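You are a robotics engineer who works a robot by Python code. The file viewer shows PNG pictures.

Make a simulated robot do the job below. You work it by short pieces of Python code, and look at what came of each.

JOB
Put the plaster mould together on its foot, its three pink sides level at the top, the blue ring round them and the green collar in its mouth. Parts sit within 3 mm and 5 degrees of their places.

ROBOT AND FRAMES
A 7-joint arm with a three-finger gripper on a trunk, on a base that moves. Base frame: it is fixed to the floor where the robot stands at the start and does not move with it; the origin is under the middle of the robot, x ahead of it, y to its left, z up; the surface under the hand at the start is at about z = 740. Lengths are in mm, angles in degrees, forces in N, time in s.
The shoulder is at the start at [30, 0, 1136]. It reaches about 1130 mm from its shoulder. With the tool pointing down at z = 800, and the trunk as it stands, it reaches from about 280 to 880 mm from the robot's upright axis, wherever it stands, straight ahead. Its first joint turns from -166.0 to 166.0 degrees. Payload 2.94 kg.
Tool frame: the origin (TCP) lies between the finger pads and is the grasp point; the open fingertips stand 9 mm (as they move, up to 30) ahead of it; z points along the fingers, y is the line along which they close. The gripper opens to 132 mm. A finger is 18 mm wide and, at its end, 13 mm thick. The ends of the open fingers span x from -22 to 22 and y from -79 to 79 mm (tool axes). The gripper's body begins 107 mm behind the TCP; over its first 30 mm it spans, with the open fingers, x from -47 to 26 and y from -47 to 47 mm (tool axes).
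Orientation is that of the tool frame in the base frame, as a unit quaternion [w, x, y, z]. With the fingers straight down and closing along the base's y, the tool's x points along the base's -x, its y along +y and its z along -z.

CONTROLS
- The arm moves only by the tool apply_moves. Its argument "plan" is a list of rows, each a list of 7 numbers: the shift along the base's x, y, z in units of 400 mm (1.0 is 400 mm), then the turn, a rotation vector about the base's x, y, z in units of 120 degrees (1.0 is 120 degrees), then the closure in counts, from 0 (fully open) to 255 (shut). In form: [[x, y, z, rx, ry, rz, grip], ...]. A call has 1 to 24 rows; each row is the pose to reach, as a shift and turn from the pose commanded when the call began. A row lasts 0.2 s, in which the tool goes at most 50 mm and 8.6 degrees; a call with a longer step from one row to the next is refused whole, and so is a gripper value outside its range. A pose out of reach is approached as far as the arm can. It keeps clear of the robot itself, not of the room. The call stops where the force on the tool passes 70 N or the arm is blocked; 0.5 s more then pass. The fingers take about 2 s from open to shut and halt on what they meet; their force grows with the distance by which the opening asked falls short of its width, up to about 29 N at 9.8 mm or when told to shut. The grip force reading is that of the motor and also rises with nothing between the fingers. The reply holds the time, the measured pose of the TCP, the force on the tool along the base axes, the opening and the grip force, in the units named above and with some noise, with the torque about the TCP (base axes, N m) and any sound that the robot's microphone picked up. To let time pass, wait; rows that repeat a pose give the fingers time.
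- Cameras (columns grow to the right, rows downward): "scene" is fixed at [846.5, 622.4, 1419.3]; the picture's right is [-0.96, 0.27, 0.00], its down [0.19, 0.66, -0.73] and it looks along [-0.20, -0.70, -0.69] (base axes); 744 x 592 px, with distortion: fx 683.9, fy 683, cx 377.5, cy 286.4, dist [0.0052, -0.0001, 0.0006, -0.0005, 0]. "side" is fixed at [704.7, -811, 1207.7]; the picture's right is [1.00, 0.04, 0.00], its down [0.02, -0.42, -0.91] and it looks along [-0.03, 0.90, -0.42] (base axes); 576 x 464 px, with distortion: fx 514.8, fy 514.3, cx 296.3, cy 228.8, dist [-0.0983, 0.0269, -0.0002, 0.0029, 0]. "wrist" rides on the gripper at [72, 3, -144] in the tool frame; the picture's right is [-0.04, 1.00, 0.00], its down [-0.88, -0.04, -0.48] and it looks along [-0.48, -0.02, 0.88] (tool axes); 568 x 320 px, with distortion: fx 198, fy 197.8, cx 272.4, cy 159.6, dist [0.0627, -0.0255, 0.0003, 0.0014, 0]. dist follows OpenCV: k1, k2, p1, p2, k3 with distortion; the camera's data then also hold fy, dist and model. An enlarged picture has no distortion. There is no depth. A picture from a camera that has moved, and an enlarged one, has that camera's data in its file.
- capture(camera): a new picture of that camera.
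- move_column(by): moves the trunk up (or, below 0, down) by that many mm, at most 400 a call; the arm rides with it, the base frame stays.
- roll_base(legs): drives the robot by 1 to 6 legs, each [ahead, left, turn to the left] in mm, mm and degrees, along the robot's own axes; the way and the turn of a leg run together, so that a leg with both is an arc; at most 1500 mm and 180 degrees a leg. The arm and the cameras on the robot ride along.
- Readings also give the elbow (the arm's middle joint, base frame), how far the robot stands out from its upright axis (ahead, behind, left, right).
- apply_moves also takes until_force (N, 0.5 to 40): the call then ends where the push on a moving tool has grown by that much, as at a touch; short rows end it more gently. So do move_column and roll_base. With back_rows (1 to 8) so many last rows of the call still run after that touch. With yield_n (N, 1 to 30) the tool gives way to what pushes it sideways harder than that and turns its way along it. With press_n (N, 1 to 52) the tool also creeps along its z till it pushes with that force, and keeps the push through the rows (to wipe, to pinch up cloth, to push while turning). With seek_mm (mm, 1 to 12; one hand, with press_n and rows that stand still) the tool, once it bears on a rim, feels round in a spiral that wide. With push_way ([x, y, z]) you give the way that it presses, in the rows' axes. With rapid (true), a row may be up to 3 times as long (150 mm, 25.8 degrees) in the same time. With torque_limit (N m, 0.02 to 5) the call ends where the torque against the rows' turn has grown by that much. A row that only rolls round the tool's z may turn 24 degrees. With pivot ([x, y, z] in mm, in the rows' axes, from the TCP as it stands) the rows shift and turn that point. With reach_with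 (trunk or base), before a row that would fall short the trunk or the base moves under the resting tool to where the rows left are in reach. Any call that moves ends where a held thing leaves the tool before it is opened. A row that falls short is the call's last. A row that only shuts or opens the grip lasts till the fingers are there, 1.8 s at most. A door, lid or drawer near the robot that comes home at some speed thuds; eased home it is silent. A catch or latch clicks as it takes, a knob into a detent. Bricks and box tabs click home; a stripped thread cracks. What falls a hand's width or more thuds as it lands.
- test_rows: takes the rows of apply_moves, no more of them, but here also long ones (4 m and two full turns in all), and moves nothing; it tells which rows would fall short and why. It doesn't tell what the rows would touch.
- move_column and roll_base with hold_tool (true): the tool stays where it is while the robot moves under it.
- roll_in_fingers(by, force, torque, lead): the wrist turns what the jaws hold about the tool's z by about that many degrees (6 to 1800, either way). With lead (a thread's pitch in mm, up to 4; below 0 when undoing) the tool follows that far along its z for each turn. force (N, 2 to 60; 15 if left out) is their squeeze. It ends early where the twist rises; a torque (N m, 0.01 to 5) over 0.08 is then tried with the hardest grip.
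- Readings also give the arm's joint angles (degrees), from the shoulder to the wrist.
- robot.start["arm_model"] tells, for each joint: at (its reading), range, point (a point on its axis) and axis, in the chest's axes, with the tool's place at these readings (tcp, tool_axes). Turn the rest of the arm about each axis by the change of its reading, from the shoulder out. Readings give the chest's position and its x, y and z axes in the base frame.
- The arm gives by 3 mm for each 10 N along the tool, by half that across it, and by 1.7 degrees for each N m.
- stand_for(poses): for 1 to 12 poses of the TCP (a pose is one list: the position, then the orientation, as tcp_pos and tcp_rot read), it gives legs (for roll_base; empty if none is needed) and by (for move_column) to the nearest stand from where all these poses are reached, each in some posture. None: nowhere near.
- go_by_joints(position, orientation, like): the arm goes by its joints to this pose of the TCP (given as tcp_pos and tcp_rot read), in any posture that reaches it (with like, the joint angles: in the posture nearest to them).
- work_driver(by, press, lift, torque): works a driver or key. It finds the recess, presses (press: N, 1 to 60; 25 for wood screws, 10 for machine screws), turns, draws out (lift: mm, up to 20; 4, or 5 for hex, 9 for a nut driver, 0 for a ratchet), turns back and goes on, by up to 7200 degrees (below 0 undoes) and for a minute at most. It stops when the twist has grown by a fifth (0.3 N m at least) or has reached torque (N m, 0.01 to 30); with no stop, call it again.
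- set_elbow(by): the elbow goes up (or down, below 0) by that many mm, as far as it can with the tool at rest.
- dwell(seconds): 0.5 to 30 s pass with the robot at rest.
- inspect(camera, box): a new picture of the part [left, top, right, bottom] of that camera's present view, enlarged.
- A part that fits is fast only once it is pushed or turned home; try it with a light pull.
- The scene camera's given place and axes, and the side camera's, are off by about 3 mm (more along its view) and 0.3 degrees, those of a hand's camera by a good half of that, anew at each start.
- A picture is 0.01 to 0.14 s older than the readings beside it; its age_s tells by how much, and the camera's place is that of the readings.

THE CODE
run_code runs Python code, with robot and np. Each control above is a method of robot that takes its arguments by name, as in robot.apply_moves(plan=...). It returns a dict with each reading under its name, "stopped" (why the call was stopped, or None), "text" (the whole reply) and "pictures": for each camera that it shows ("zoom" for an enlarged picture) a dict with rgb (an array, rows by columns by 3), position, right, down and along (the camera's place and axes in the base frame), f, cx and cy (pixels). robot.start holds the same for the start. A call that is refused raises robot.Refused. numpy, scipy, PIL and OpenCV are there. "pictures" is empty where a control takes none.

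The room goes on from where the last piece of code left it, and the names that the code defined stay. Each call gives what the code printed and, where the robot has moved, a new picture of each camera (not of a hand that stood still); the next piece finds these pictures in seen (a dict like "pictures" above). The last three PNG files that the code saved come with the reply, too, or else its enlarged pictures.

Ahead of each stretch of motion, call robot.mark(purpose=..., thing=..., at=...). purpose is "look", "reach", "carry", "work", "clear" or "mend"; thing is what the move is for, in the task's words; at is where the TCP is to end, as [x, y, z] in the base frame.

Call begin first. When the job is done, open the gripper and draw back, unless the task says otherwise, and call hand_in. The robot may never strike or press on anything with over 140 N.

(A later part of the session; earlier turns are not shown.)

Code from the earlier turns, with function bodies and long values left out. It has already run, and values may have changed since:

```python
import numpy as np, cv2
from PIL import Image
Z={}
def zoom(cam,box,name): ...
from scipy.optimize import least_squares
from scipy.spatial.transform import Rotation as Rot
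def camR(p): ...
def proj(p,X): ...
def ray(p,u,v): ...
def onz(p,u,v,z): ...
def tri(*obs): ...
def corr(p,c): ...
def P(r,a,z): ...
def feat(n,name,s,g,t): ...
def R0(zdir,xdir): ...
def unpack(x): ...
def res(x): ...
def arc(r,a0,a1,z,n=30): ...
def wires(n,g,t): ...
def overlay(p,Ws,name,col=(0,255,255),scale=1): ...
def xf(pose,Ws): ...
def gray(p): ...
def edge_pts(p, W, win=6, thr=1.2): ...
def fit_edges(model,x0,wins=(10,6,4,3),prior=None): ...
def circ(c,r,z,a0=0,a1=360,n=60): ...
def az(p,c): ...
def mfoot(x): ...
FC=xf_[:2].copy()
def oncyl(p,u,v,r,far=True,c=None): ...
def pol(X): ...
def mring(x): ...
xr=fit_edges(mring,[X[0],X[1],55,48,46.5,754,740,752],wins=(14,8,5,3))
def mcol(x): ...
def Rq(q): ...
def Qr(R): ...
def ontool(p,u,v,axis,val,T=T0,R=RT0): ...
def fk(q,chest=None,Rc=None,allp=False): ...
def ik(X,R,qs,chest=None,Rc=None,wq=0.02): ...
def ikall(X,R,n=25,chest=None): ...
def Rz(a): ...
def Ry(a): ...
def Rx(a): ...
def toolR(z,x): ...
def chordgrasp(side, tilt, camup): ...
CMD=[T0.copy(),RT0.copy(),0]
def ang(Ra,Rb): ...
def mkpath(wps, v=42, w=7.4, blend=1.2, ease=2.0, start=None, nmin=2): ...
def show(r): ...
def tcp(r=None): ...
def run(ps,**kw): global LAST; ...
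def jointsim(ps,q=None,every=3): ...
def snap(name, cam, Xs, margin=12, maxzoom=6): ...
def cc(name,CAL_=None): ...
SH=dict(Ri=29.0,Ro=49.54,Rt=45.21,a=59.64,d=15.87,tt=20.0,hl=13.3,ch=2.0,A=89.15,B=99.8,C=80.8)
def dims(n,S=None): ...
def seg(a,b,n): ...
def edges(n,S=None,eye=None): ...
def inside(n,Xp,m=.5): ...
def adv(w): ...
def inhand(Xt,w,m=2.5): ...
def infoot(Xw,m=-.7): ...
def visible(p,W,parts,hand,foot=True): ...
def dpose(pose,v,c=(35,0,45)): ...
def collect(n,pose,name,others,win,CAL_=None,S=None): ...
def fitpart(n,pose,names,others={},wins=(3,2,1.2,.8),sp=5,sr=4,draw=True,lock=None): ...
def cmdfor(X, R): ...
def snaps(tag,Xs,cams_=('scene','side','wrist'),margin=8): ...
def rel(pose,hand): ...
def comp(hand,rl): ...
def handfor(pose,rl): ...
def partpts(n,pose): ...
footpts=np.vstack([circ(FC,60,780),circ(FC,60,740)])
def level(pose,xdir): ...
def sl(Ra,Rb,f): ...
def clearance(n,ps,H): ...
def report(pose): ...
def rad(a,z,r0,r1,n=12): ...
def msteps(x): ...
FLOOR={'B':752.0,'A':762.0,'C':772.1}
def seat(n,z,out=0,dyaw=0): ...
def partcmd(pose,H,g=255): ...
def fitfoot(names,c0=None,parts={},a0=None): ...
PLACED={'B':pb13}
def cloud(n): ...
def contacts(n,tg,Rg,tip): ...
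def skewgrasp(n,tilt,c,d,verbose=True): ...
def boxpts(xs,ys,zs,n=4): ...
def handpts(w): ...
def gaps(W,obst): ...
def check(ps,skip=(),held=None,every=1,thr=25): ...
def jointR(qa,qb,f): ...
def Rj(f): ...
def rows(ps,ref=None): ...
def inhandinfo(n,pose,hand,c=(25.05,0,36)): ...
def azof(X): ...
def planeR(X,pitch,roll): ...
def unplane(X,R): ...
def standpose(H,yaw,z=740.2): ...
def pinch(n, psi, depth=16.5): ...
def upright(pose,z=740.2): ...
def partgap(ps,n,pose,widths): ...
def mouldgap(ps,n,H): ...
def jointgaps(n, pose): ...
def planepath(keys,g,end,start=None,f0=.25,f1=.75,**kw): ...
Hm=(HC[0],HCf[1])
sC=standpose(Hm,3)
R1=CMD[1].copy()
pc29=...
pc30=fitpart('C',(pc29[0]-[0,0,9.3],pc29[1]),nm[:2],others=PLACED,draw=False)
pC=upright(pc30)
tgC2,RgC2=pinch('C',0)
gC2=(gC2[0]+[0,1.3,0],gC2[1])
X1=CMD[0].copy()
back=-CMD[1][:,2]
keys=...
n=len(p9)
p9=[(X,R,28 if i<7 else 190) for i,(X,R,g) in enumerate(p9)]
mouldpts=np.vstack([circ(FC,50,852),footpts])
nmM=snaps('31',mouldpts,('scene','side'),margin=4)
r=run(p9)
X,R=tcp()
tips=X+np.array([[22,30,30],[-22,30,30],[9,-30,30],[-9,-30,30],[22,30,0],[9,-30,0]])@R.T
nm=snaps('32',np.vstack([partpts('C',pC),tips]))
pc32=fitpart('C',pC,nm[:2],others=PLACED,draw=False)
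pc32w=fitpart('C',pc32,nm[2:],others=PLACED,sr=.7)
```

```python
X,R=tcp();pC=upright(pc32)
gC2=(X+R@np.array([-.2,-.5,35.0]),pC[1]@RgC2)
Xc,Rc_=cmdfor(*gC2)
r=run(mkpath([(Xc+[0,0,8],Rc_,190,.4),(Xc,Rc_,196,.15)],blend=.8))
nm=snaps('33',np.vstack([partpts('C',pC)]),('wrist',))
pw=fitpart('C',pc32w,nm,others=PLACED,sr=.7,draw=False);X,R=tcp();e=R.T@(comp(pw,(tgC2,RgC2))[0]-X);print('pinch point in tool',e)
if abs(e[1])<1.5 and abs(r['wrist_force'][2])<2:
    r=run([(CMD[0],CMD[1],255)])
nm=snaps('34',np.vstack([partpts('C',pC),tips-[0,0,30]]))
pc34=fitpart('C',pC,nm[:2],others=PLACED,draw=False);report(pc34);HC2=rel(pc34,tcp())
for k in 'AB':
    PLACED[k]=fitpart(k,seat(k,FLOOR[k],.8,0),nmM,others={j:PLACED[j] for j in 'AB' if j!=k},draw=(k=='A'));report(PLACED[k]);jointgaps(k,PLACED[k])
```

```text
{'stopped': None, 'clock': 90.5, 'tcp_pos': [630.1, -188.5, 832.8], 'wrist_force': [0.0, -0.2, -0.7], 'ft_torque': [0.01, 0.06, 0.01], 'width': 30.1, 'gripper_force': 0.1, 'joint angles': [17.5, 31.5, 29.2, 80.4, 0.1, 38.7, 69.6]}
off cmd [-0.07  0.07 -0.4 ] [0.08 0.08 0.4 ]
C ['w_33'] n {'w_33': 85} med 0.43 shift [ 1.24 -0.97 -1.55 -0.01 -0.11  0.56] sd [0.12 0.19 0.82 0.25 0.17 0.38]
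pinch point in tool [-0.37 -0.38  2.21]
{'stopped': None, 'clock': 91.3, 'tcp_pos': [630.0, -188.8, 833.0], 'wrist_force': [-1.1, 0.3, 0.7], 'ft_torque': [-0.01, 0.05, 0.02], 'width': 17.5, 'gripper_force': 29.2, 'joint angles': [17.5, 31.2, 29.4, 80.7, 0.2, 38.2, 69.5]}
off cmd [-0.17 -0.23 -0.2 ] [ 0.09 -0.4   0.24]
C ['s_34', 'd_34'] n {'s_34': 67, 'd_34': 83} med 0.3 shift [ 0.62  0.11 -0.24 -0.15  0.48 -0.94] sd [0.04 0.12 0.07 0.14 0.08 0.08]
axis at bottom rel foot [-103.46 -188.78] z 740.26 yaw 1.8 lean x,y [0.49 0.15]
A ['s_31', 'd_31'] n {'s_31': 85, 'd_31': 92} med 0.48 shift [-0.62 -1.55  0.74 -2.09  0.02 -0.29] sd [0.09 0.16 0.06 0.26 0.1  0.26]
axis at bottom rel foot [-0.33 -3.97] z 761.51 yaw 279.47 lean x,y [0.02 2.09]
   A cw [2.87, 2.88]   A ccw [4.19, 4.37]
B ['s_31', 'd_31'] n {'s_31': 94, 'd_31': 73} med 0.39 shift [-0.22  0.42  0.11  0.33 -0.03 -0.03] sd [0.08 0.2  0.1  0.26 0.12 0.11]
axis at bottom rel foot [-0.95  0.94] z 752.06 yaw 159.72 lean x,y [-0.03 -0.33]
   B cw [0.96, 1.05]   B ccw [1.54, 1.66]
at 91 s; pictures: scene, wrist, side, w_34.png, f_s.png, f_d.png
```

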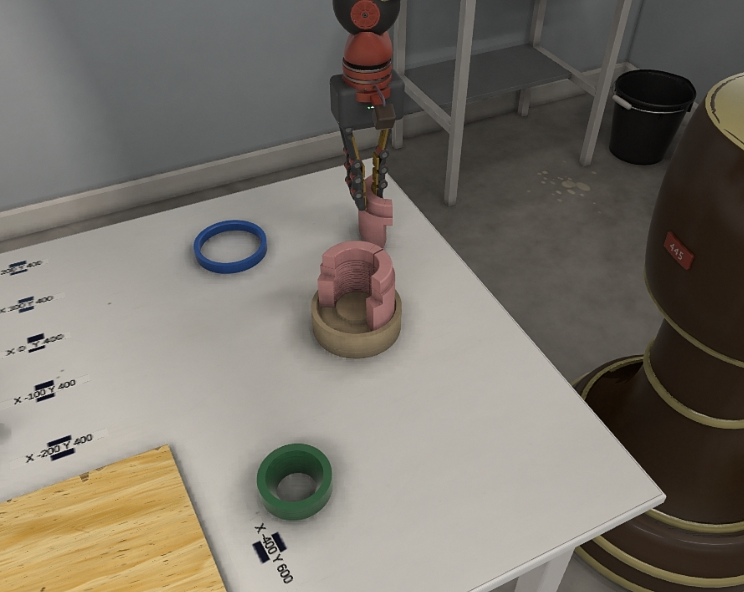

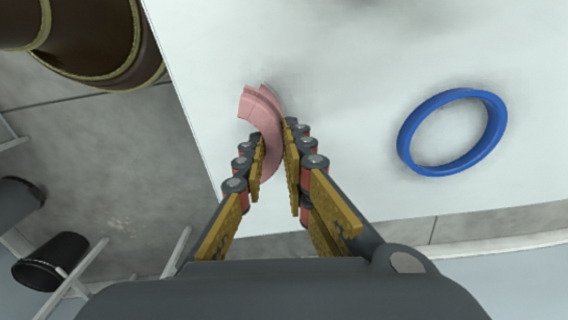

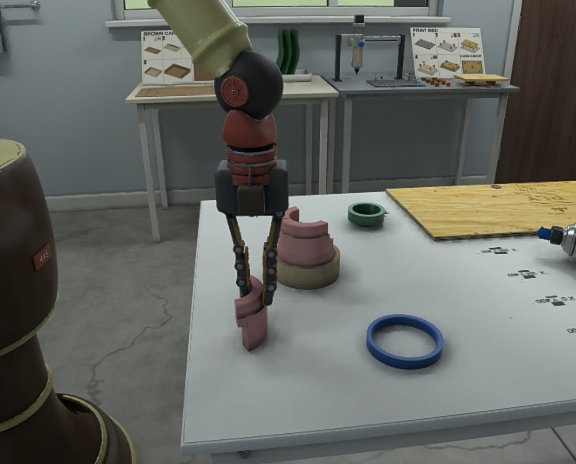

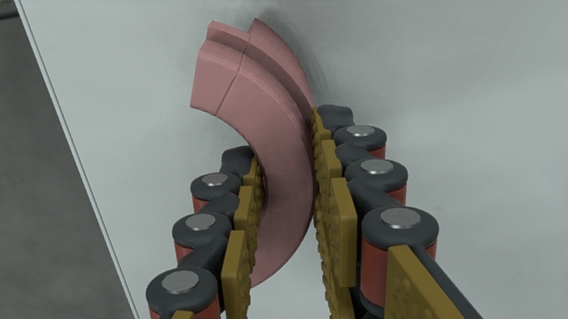

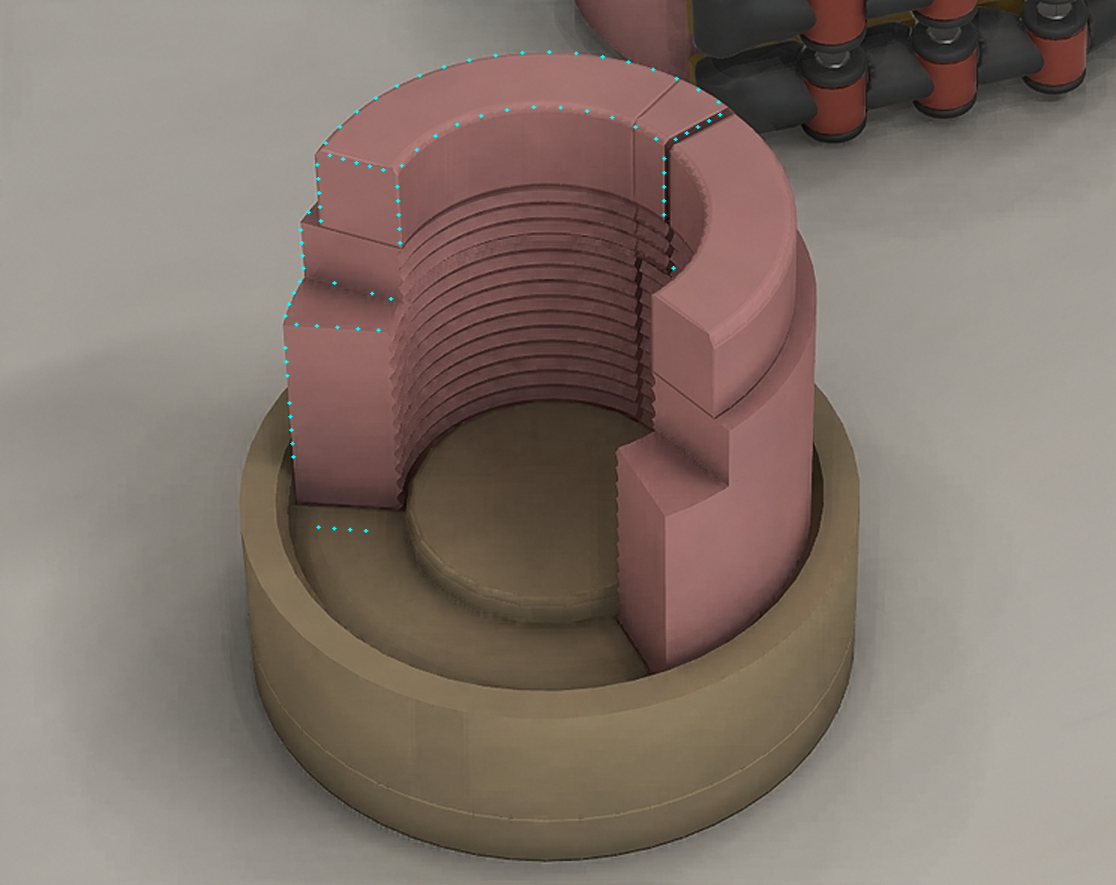

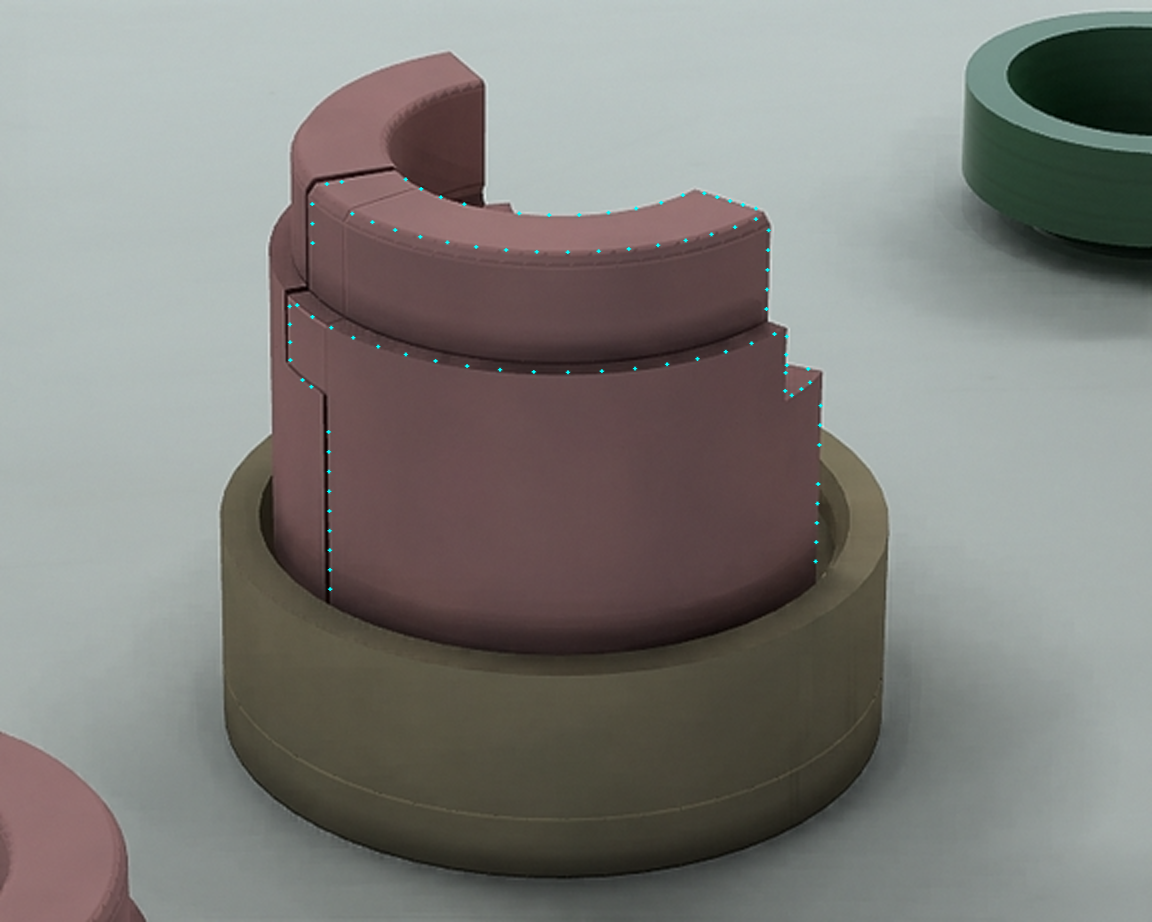

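```python
def infoot(Xw,m=-.7):
    r_=np.hypot(Xw[...,0]-FC[0],Xw[...,1]-FC[1]);z=Xw[...,2];b=np.degrees(np.arctan2(Xw[...,1]-FC[1],Xw[...,0]-FC[0]))%360
    fl=np.where((b>99.75)&(b<219.75),752,np.where((b>=219.75)&(b<339.75),762,772.1))
    return ((r_<59.8-m)&(r_>50.9+m)&(z<780.3-m))|((r_<28-m)&(z<778-m))|((r_<59)&(z<fl-.3))
_edges0=edges
def edges(n,S=None,eye=None):
    E=_edges0(n,S,eye)
    if eye is None: return E
    Ri,Ro,Rt,a,ap,am,z1,z2,L,ch=dims(n,S);out=E[:4]+E[6:]
    for r_,s,k in((Rt-1.1,1,24),(Ri+.7,-1,16)):
        W=arc(r_,am+4,ap-4,L,k);nr=s*W[:,:2]/r_;d=eye-W;m=(nr*d[:,:2]).sum(1)/np.linalg.norm(d,axis=1)<-.25
        idx=np.where(m)[0]
        for i in np.split(idx,np.where(np.diff(idx)>1)[0]+1):
            if len(i)>2: out.append(W[i])
    return out
for k in 'AB':
    PLACED[k]=fitpart(k,seat(k,FLOOR[k],.8,0),nmM,others={j:PLACED[j] for j in 'AB' if j!=k},draw=False,wins=(2,1.2,.8));report(PLACED[k]);jointgaps(k,PLACED[k])
for k in 'AB':
    PLACED[k]=fitpart(k,seat(k,FLOOR[k],.8,0),nmM,others={j:PLACED[j] for j in 'AB' if j!=k},draw=False,wins=(2,1.2,.8),sr=np.array([.03,.03,3]));report(PLACED[k]);jointgaps(k,PLACED[k])
po=fitpart('C',pC,['s_32','d_32'],draw=False);report(po)
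pc34=fitpart('C',pC,nm[:2],others=PLACED,draw=False);report(pc34);HC2=rel(pc34,tcp())
hov=handfor(seat('C',786,7,0),HC2);X1=CMD[0].copy();R1=CMD[1].copy();zz=hov[0][2]
p10=mkpath([(X1+[3,0,14],R1,255,.2),(X1+[40,6,55],sl(R1,hov[1],.05),255,.75),(np.array([765,-110,zz+18]),sl(R1,hov[1],.2),255,1),(np.array([800,-10,zz+18]),sl(R1,hov[1],.6),255,1),(hov[0]+[32,24,12],sl(R1,hov[1],.98),255,.8),(hov[0]+[10,8,4],hov[1],255,.4),(hov[0],hov[1],255,.2)],w=7,v=40,blend=1.1)
print(len(p10));mouldgap(p10,'C',HC2);clearance('C',p10,HC2);check(p10,skip=('A','C','mould','foot'),held=('C',HC2,17))
print(robot.test_rows(plan=rows(p10[:24]))['text'])
```

```text
A ['s_31', 'd_31'] n {'s_31': 77, 'd_31': 85} med 0.35 shift [-0.66 -1.16  0.71 -0.94  0.02 -0.4 ] sd [0.08 0.21 0.06 0.3  0.09 0.2 ]
axis at bottom rel foot [-0.3  -2.65] z 762.15 yaw 279.35 lean x,y [0.03 0.94]
   A cw [1.82, 1.8]   A ccw [3.0, 3.22]
B ['s_31', 'd_31'] n {'s_31': 87, 'd_31': 68} med 0.34 shift [-0.26  0.3   0.31  0.15 -0.01 -0.1 ] sd [0.07 0.21 0.1  0.29 0.12 0.11]
axis at bottom rel foot [-1.02  0.63] z 752.28 yaw 159.65 lean x,y [-0.01 -0.15]
   B cw [1.04, 1.12]   B ccw [1.39, 1.52]
A ['s_31', 'd_31'] n {'s_31': 77, 'd_31': 81} med 0.44 shift [-0.61 -0.51  0.64 -0.01 -0.01 -0.44] sd [0.09 0.09 0.05 0.03 0.03 0.24]
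axis at bottom rel foot [-0.2  -1.26] z 762.64 yaw 279.31 lean x,y [-0.01  0.01]
   A cw [0.79, 0.77]   A ccw [1.68, 1.91]
B ['s_31', 'd_31'] n {'s_31': 85, 'd_31': 64} med 0.31 shift [-0.27  0.23  0.34 -0.   -0.   -0.12] sd [0.05 0.12 0.08 0.03 0.03 0.1 ]
axis at bottom rel foot [-1.05  0.43] z 752.34 yaw 159.63 lean x,y [-0.  0.]
   B cw [1.08, 1.15]   B ccw [1.26, 1.4]
C ['s_32', 'd_32'] n {'s_32': 84, 'd_32': 102} med 0.28 shift [-0.21 -0.03 -0.26 -0.09 -0.19  0.04] sd [0.03 0.1  0.07 0.12 0.07 0.07]
axis at bottom rel foot [-103.73 -189.47] z 739.83 yaw 2.78 lean x,y [-0.19  0.09]
C ['s_34', 'd_34'] n {'s_34': 67, 'd_34': 82} med 0.27 shift [ 0.62  0.15 -0.18 -0.04  0.47 -0.96] sd [0.04 0.13 0.07 0.14 0.08 0.08]
axis at bottom rel foot [-103.44 -188.64] z 740.3 yaw 1.79 lean x,y [0.47 0.04]
18
[114, 114, 110, 101, 85, 62, 40, 22, 12, 20, 36, 36, 35, 32, 22, 13, 9, 7]
2 105 | 7 105 | 18 101 | 36 93 | 51 78 | 58 59 | 61 41 | 63 30 | 64 25 | 64 25 | 63 23 | 61 21 | 58 18 | 55 15 | 51 11 | 48 8 | 47 6 | 46 6 | 
0 [ 631. -189.  835.] ['part-table:2']
1 [ 632. -189.  840.] ['part-table:7']
2 [ 639. -188.  852.] ['part-table:18']
every row is in reach
at 91 s; pictures: scene, wrist, side
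```

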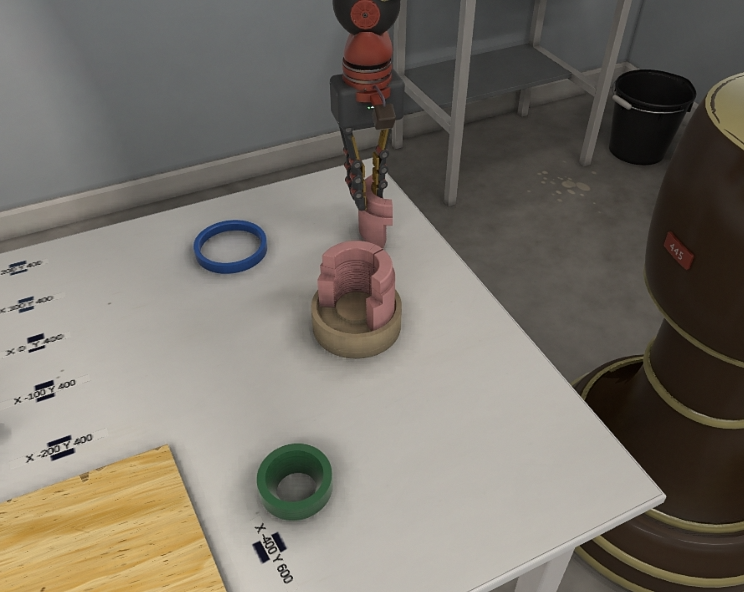

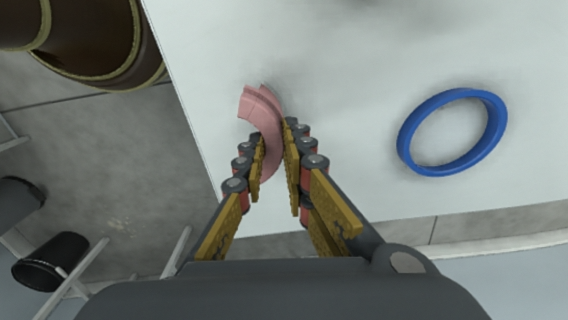

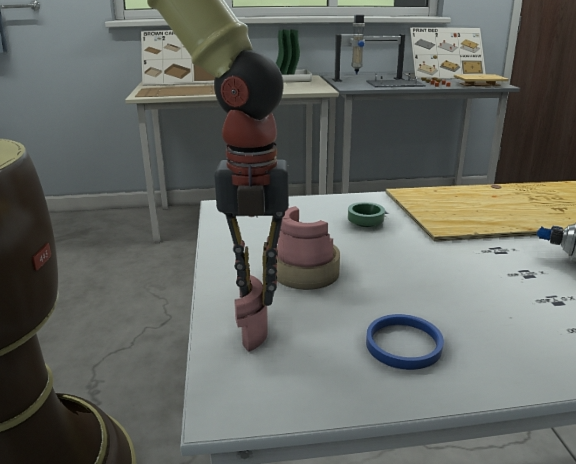

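```python
p10=mkpath([(X1+[3,0,14],R1,255,.18),(X1+[42,4,55],sl(R1,hov[1],.05),255,.7),(np.array([782,-122,zz+18]),sl(R1,hov[1],.2),255,.9),(np.array([808,-10,zz+18]),sl(R1,hov[1],.6),255,.9),(hov[0]+[32,24,12],sl(R1,hov[1],.98),255,.7),(hov[0]+[10,8,4],hov[1],255,.35),(hov[0],hov[1],255,.18)],w=7,v=40,blend=1.1)
print(len(p10));mouldgap(p10,'C',HC2)
tr=robot.test_rows(plan=rows(p10))['text'];print(tr)
if 'every row' in tr:
    robot.mark(purpose='carry',thing='shortest pink side',at=[float(a) for a in handfor(seat('C',772),HC2)[0]])
    r=run(p10)
    nm=snaps('35',np.vstack([partpts('C',comp(tcp(),HC2)),mouldpts]))
    pc35=fitpart('C',comp(tcp(),HC2),nm[:2],others=PLACED,wins=(4,3,2,1.2,.8));report(pc35);HC2=rel(pc35,tcp());jointgaps('C',pc35)
```

```text
20
[114, 114, 111, 104, 92, 76, 57, 47, 37, 26, 30, 38, 44, 38, 36, 30, 20, 13, 9, 7]
every row is in reach
{'stopped': None, 'clock': 96.3, 'tcp_pos': [729.4, 26.5, 878.3], 'wrist_force': [-0.2, 0.4, -1.4], 'ft_torque': [0.01, 0.02, 0.0], 'width': 17.5, 'gripper_force': 29.0, 'joint angles': [-1.8, 37.1, 23.5, 70.1, 1.0, 48.5, 50.3]}
off cmd [-0.17  1.13 -0.68] [0.15 0.04 0.1 ]
C ['s_35', 'd_35'] n {'s_35': 74, 'd_35': 88} med 0.25 shift [-0.04 -2.8  -0.34  0.13 -0.01  0.13] sd [0.05 0.11 0.1  0.13 0.1  0.1 ]
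axis at bottom rel foot [5.2  3.04] z 784.88 yaw 39.98 lean x,y [ 0.03 -0.28]
   C cw [4.97, 5.14]   C ccw [5.71, 5.75]
at 96 s; pictures: scene, wrist, side, w_35.png, f_s.png, f_d.png
```

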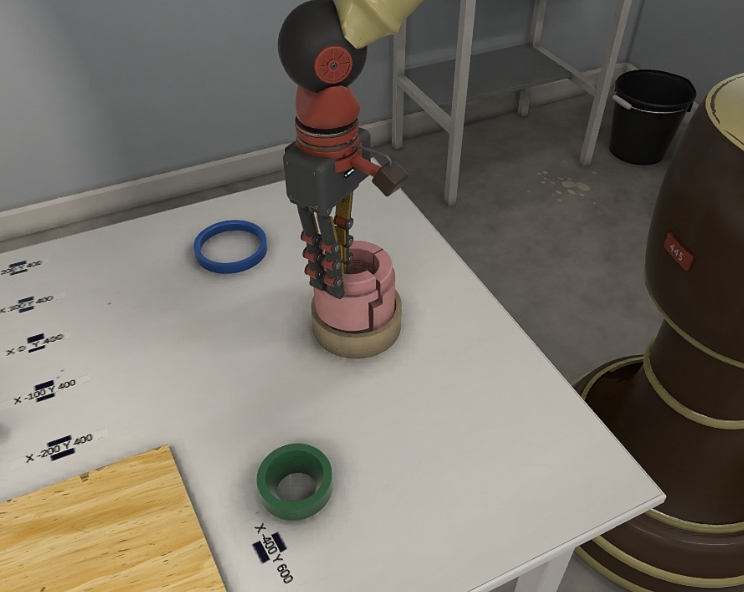

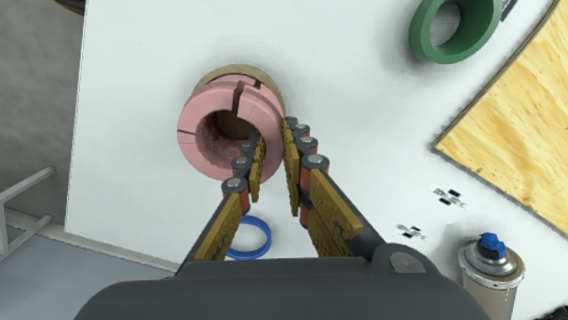

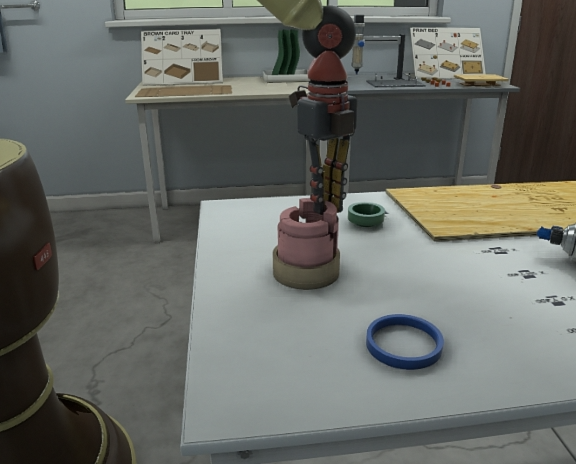

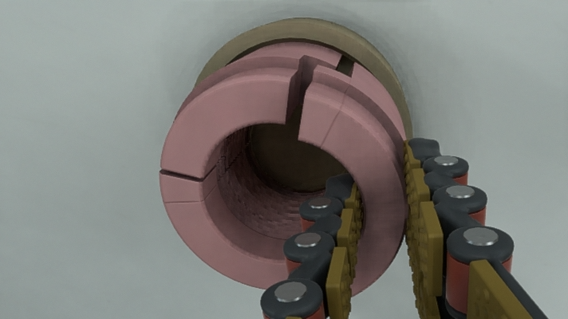

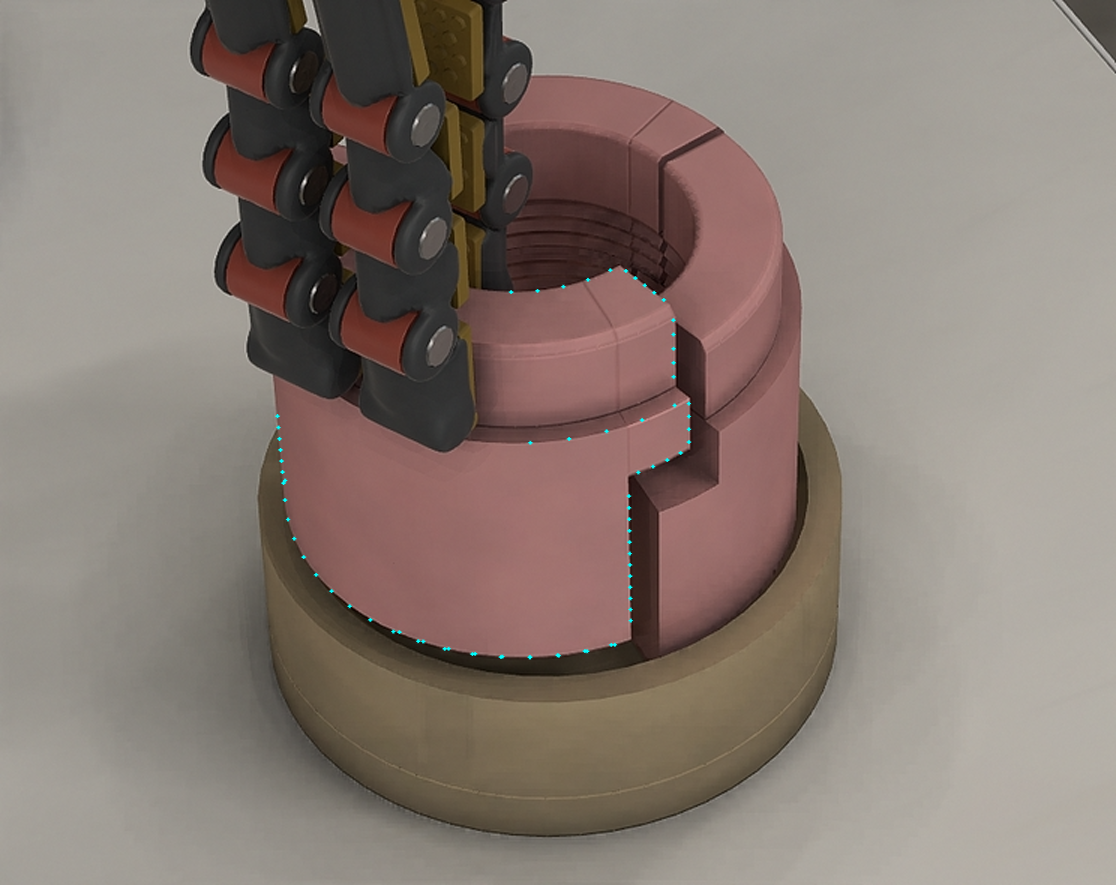

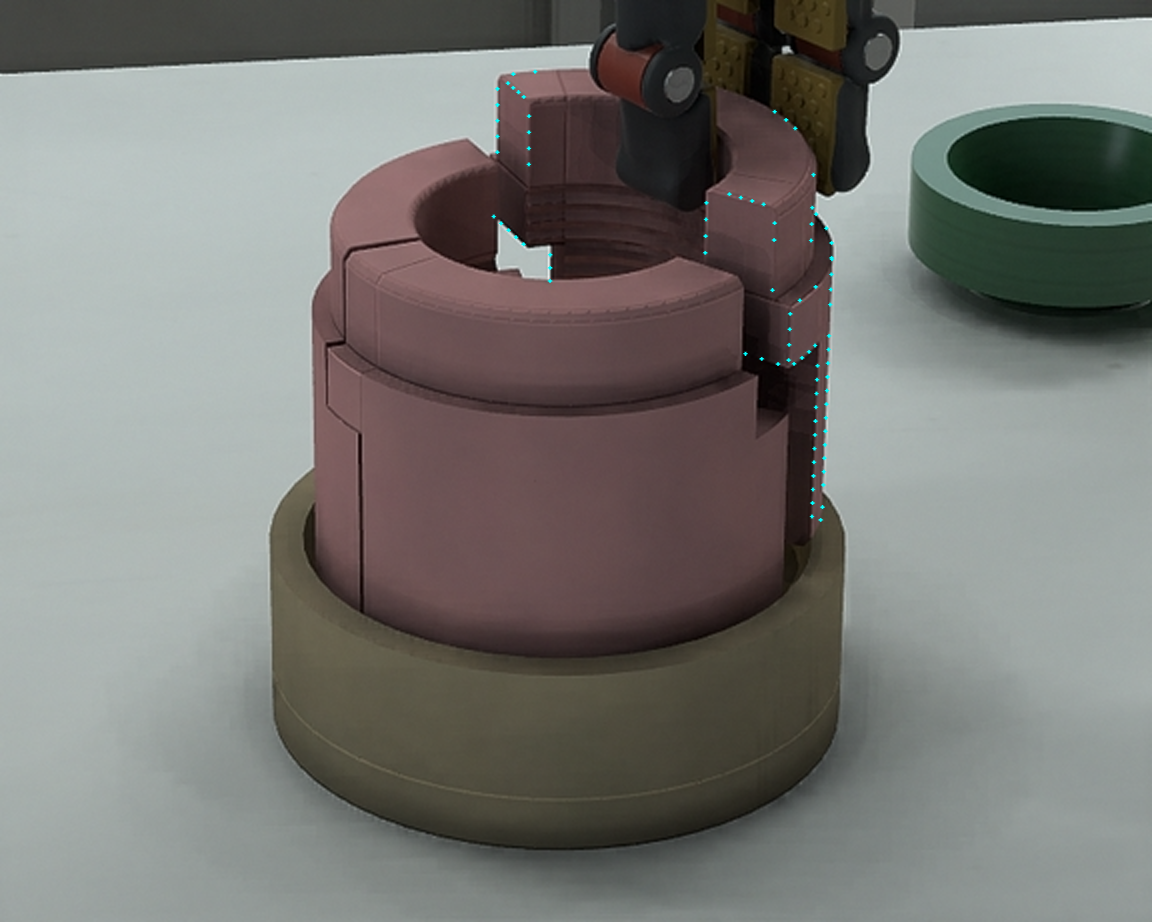

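```python
ps=[partcmd(seat('C',z,o,-.3),HC2) for z,o in((784.3,3),(783.3,.6),(781.5,.2),(778.5,.2),(775.5,.2),(773.5,.2),(772,.2),(771,.2),(770,.2),(769,.2))]
r=run(ps,until_force=4)
nm=snaps('36',np.vstack([partpts('C',comp(tcp(),HC2)),mouldpts]))
pc36=fitpart('C',comp(tcp(),HC2),nm[:2],others=PLACED,draw=False);report(pc36);HC2=rel(pc36,tcp());jointgaps('C',pc36)
print('foot',fitfoot(nm[:2],parts={'C':pc36,**PLACED}),FC)
```

```text
clock: 99.0
tcp_pos: [724.8, 22.7, 865.9]
tcp_rot: [0.004, 0.419, 0.908, 0.007]
wrist_force: [0.6, -1.3, -0.2]
ft_torque: [-0.01, 0.06, 0.02]
width: 17.5
gripper_force: 28.8
joint angles: [-1.7, 37.0, 24.5, 70.9, 0.7, 46.5, 50.9]
elbow: [381.5, 6.9, 1384.5]
joints allow a turn about the tool's z of: [120.0, -220.0]
trunk travel left (down, up): [-201.0, 339.0]
robot x, y, heading: [1.0, -0.9, -0.0]
stands out: [775.0, 270.0, 276.0, 270.0]
chest position: [7.0, 0.1, 1136.4]
chest axes: [[1.0, 0.0, -0.0062], [0.0, 1.0, -0.001], [0.0062, 0.001, 1.0]]
stopped in row 10: the force on the tool changed by as much as was asked; the commanded pose now lies on the row's line, as far along as the tool got
C ['s_36', 'd_36'] n {'s_36': 46, 'd_36': 64} med 0.3 shift [ 0.22  1.92 -0.41  1.46 -0.51 -0.41] sd [0.07 0.3  0.16 0.33 0.17 0.13]
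axis at bottom rel foot [1.42 2.45] z 771.2 yaw 39.19 lean x,y [-0.79 -1.59]
   C cw [2.69, 2.63]   C ccw [2.3, 2.55]
n 291 med 0.23
foot [697.57  -2.17] [697.74  -2.01]
at 99 s; pictures: scene, wrist, side, s_36.png, d_36.png, w_36.png
```

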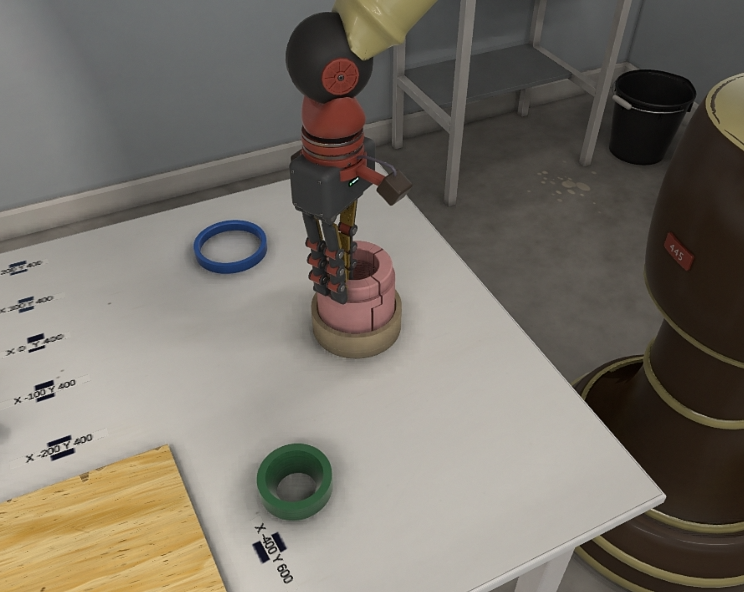

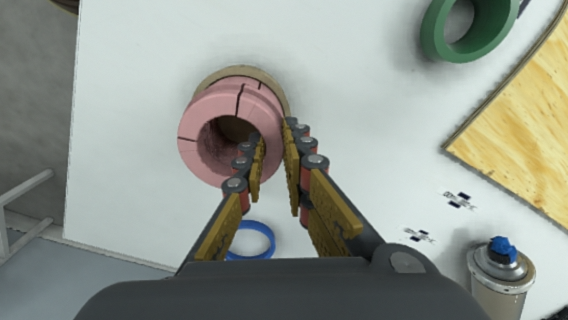

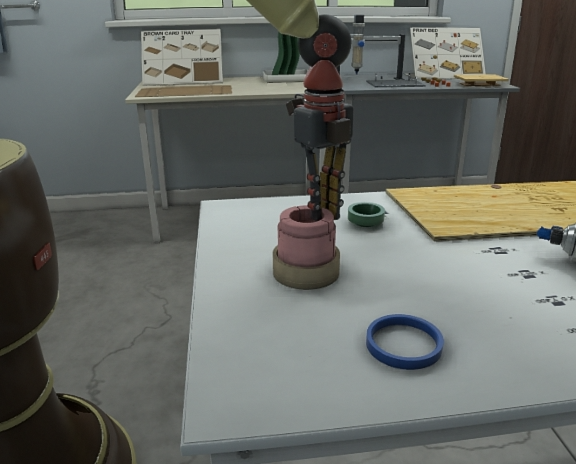

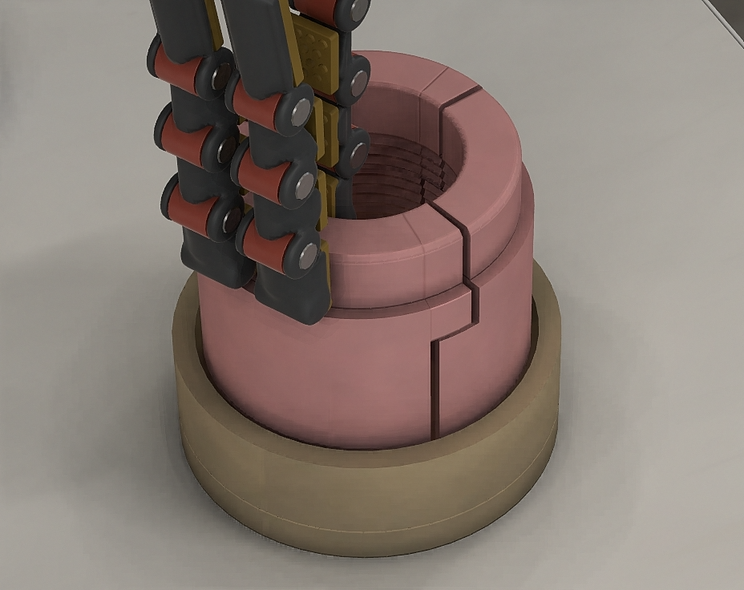

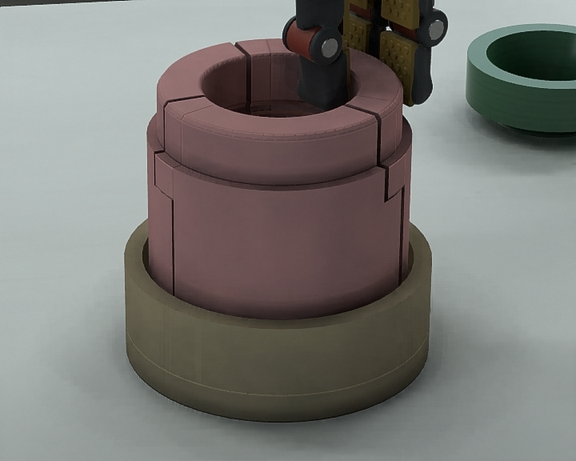

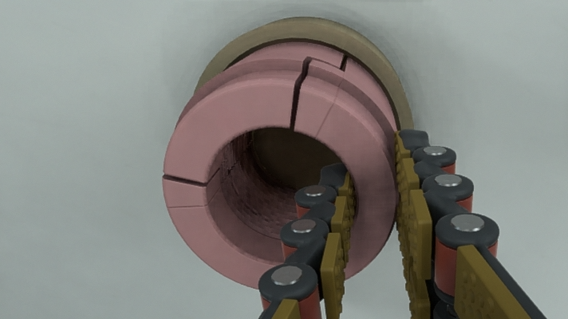

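```python
Rdn=Rz(39.5)@np.array([[0,1,0],[1,0,0],[0,0,-1.]])
gR=(np.array([xr[0]-.8,xr[1]+1.6,762.3]),Rdn);print(ikall(*gR))
X1=CMD[0].copy();R1=CMD[1].copy();pre=gR[0]+[0,0,38]
p11=mkpath([(X1+[0,0,36],R1,196,.45),(X1+[38,-55,52],Rdn,196,.9),(pre+[-10,18,55],Rdn,16,.9),(pre,Rdn,16,.45)],start=(X1,R1,196))
p11=[(X,R,196 if i<3 else 16) for i,(X,R,g) in enumerate(p11)]
print(len(p11),[p[0].round(0).tolist() for p in p11]);check(p11,skip=('A','C'))
tr=robot.test_rows(plan=rows(p11+[(gR[0]-[0,0,3],Rdn,16)]))['text'];print(tr)
```

```text
[array([14., 79.,  2., 34.,  0., 65., 36.])]
15 [[725.0, 23.0, 869.0], [725.0, 23.0, 880.0], [728.0, 18.0, 894.0], [739.0, 1.0, 907.0], [756.0, -25.0, 912.0], [772.0, -55.0, 908.0], [786.0, -85.0, 897.0], [800.0, -115.0, 885.0], [813.0, -146.0, 872.0], [825.0, -172.0, 859.0], [833.0, -189.0, 845.0], [837.0, -197.0, 829.0], [839.0, -202.0, 813.0], [841.0, -205.0, 804.0], [842.0, -206.0, 800.0]]
0 [725.  23. 869.] ['fing-mould:0']
1 [725.  23. 880.] ['fing-mould:0']
2 [728.  18. 894.] ['fing-mould:13']
every row is in reach
at 99 s; pictures: scene, wrist, side
```

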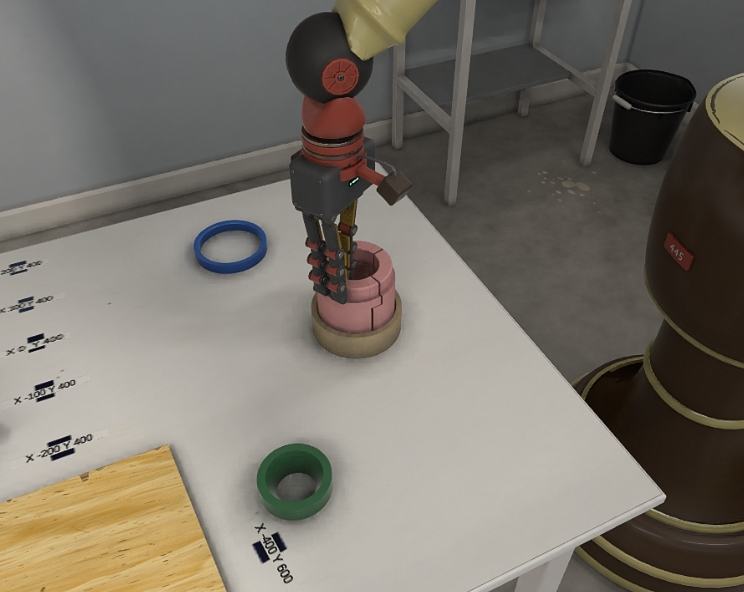

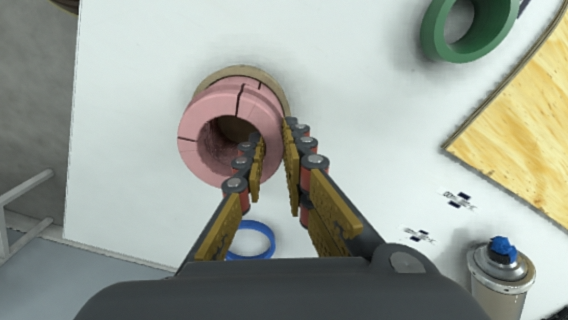

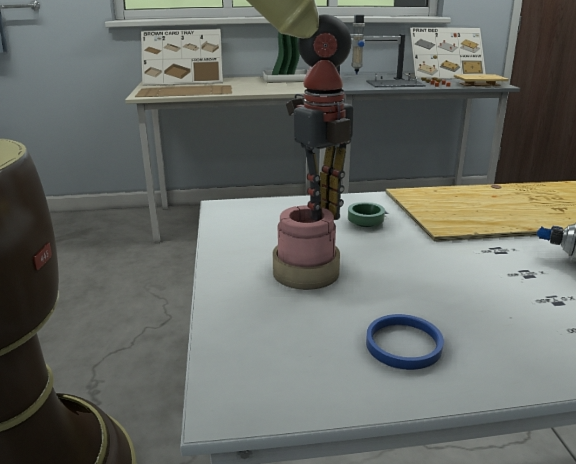

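```python
robot.mark(purpose='clear',thing='shortest pink side',at=[float(a) for a in X1+[0,0,40]])
r=run([(CMD[0],CMD[1],196)])
robot.mark(purpose='reach',thing='blue ring',at=[float(a) for a in gR[0]])
r=run(p11)
nmM=snaps('37',mouldpts,('scene','side'),margin=4)
PLACED['C']=seat('C',772.1,.6,-.4)
for k in 'CAB':
    PLACED[k]=fitpart(k,PLACED[k],nmM,others={j:PLACED[j] for j in 'ABC' if j!=k},draw=False,wins=(2,1.2,.8),sr=np.array([.1,.1,3]));report(PLACED[k]);print('   top z',(PLACED[k][0][2]+SH[k]).round(1))
# round things: origin at the bottom centre; circles as (radius, height, which part of it shows)
RING=[(54.33,16.0,'all'),(48.02,16.0,'all'),(54.33,0.1,'near'),(46.99,14.1,'far'),(46.99,1.1,'far2')]
COL=[(39.98,30.8,'all'),(30.96,30.8,'all'),(39.98,8.8,'near')]
def fitround(spec,pose,names,wins=(4,2,1.2,.8),sr=3,sp=6,occl=None,draw=True):
    v=np.zeros(5)
    def dp(v): return pose[0]+v[:3],Rot.from_rotvec(np.radians([v[3],v[4],0])).as_matrix()@pose[1]
    PC={k:cc(k) for k in names}
    for win in wins:
        o,R=dp(v);D={}
        for k in names:
            p=PC[k];eye=R.T@(np.array(p['position'])-o);a=np.degrees(np.arctan2(eye[1],eye[0]));sc=p['f']/np.linalg.norm(eye);hand=(*Z[k]['tcp'],Z[k]['w']);L=[]
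            for rr,z,kind in spec:
                half=np.degrees(np.arccos(min(1,rr/np.hypot(*eye[:2]))))*.8
                if kind=='near' and half<10: continue
                E={'all':lambda:arc(rr,0,356,z,90),'near':lambda:arc(rr,a-half,a+half,z,36),'far':lambda:arc(rr,a+120,a+240,z,30),'far2':lambda:arc(rr,a+135,a+225,z,20)}[kind]()
                W=o+E@R.T;e,nr,ok=edge_pts(p,W,max(2,round(win*sc)),thr=1.0);ok&=visible(p,W,occl or {},hand,foot=False);L.append((E[ok],e[ok],nr[ok]))
            D[k]=[np.vstack([l[j] for l in L]) for j in range(3)]
        def f(v):
            o,R=dp(v);return np.concatenate([((proj(PC[k],o+d[0]@R.T)-d[1])*d[2]).sum(1) for k,d in D.items()]+[v[:3]/sp,v[3:]/sr])
        s=least_squares(f,v,loss='cauchy');v=s.x
    o,R=dp(v);print(names,{k:len(d[0]) for k,d in D.items()},'med',np.median(abs(s.fun)).round(2),'at',o,'lean',np.degrees(R[:2,2]))
    if draw:
        for k,d in D.items():
            sc=2 if k[0]!='s' else 1.5;im=overlay(PC[k],[],None,scale=sc)
            for u in (proj(PC[k],o+d[0]@R.T)+.5)*sc-.5: cv2.circle(im,tuple(np.round(u*16).astype(int).tolist()),22,(0,255,255),-1,cv2.LINE_AA,4)
            Image.fromarray(im).save('f_'+k[0]+'.png')
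    return o,R
nm=snaps('38',np.vstack([circ(xr,56,740),circ(xr,56,757)]),('wrist',))
rg=fitround(RING,(np.array([xr[0],xr[1]+1.5,740.4]),np.eye(3)),nm,sr=.5)
```

```text
{'stopped': None, 'clock': 99.9, 'tcp_pos': [724.7, 22.9, 866.1], 'wrist_force': [0.5, 0.0, -0.7], 'ft_torque': [-0.01, 0.01, -0.01], 'width': 30.7, 'gripper_force': 0.0, 'joint angles': [-1.7, 37.0, 24.4, 70.8, 0.6, 46.6, 51.0]}
off cmd [-0.1  0.2  0.2] [-0.1   0.05 -0.  ]
{'stopped': None, 'clock': 103.2, 'tcp_pos': [842.4, -207.4, 797.7], 'wrist_force': [0.1, 0.4, -0.4], 'ft_torque': [0.0, -0.02, -0.03], 'width': 123.3, 'gripper_force': 0.0, 'joint angles': [14.4, 70.9, 8.6, 35.5, 0.0, 64.6, 36.3]}
off cmd [ 0.59 -1.25 -2.6 ] [-0.05  0.15 -0.17]
C ['s_37', 'd_37'] n {'s_37': 86, 'd_37': 74} med 0.26 shift [ 0.02 -0.03 -0.08 -0.01 -0.24  0.23] sd [0.05 0.1  0.07 0.09 0.09 0.1 ]
axis at bottom rel foot [0.76 0.24] z 771.91 yaw 39.58 lean x,y [-0.24  0.01]
   top z 852.2
A ['s_37', 'd_37'] n {'s_37': 45, 'd_37': 81} med 0.19 shift [-0.17 -0.12  0.08 -0.04 -0.09 -0.16] sd [0.08 0.11 0.05 0.12 0.09 0.21]
axis at bottom rel foot [-0.21 -1.39] z 762.69 yaw 279.15 lean x,y [-0.09  0.05]
   top z 852.3
B ['s_37', 'd_37'] n {'s_37': 77, 'd_37': 63} med 0.35 shift [-0.   -0.04  0.    0.02 -0.05  0.06] sd [0.06 0.14 0.09 0.1  0.09 0.11]
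axis at bottom rel foot [-1.    0.44] z 752.37 yaw 159.69 lean x,y [-0.05 -0.02]
   top z 852.2
['w_38'] {'w_38': 245} med 0.18 at [ 841.87 -206.71  738.45] lean [ 0.31 -0.03]
at 103 s; pictures: scene, wrist, side, d_37.png, w_38.png, f_w.png
```

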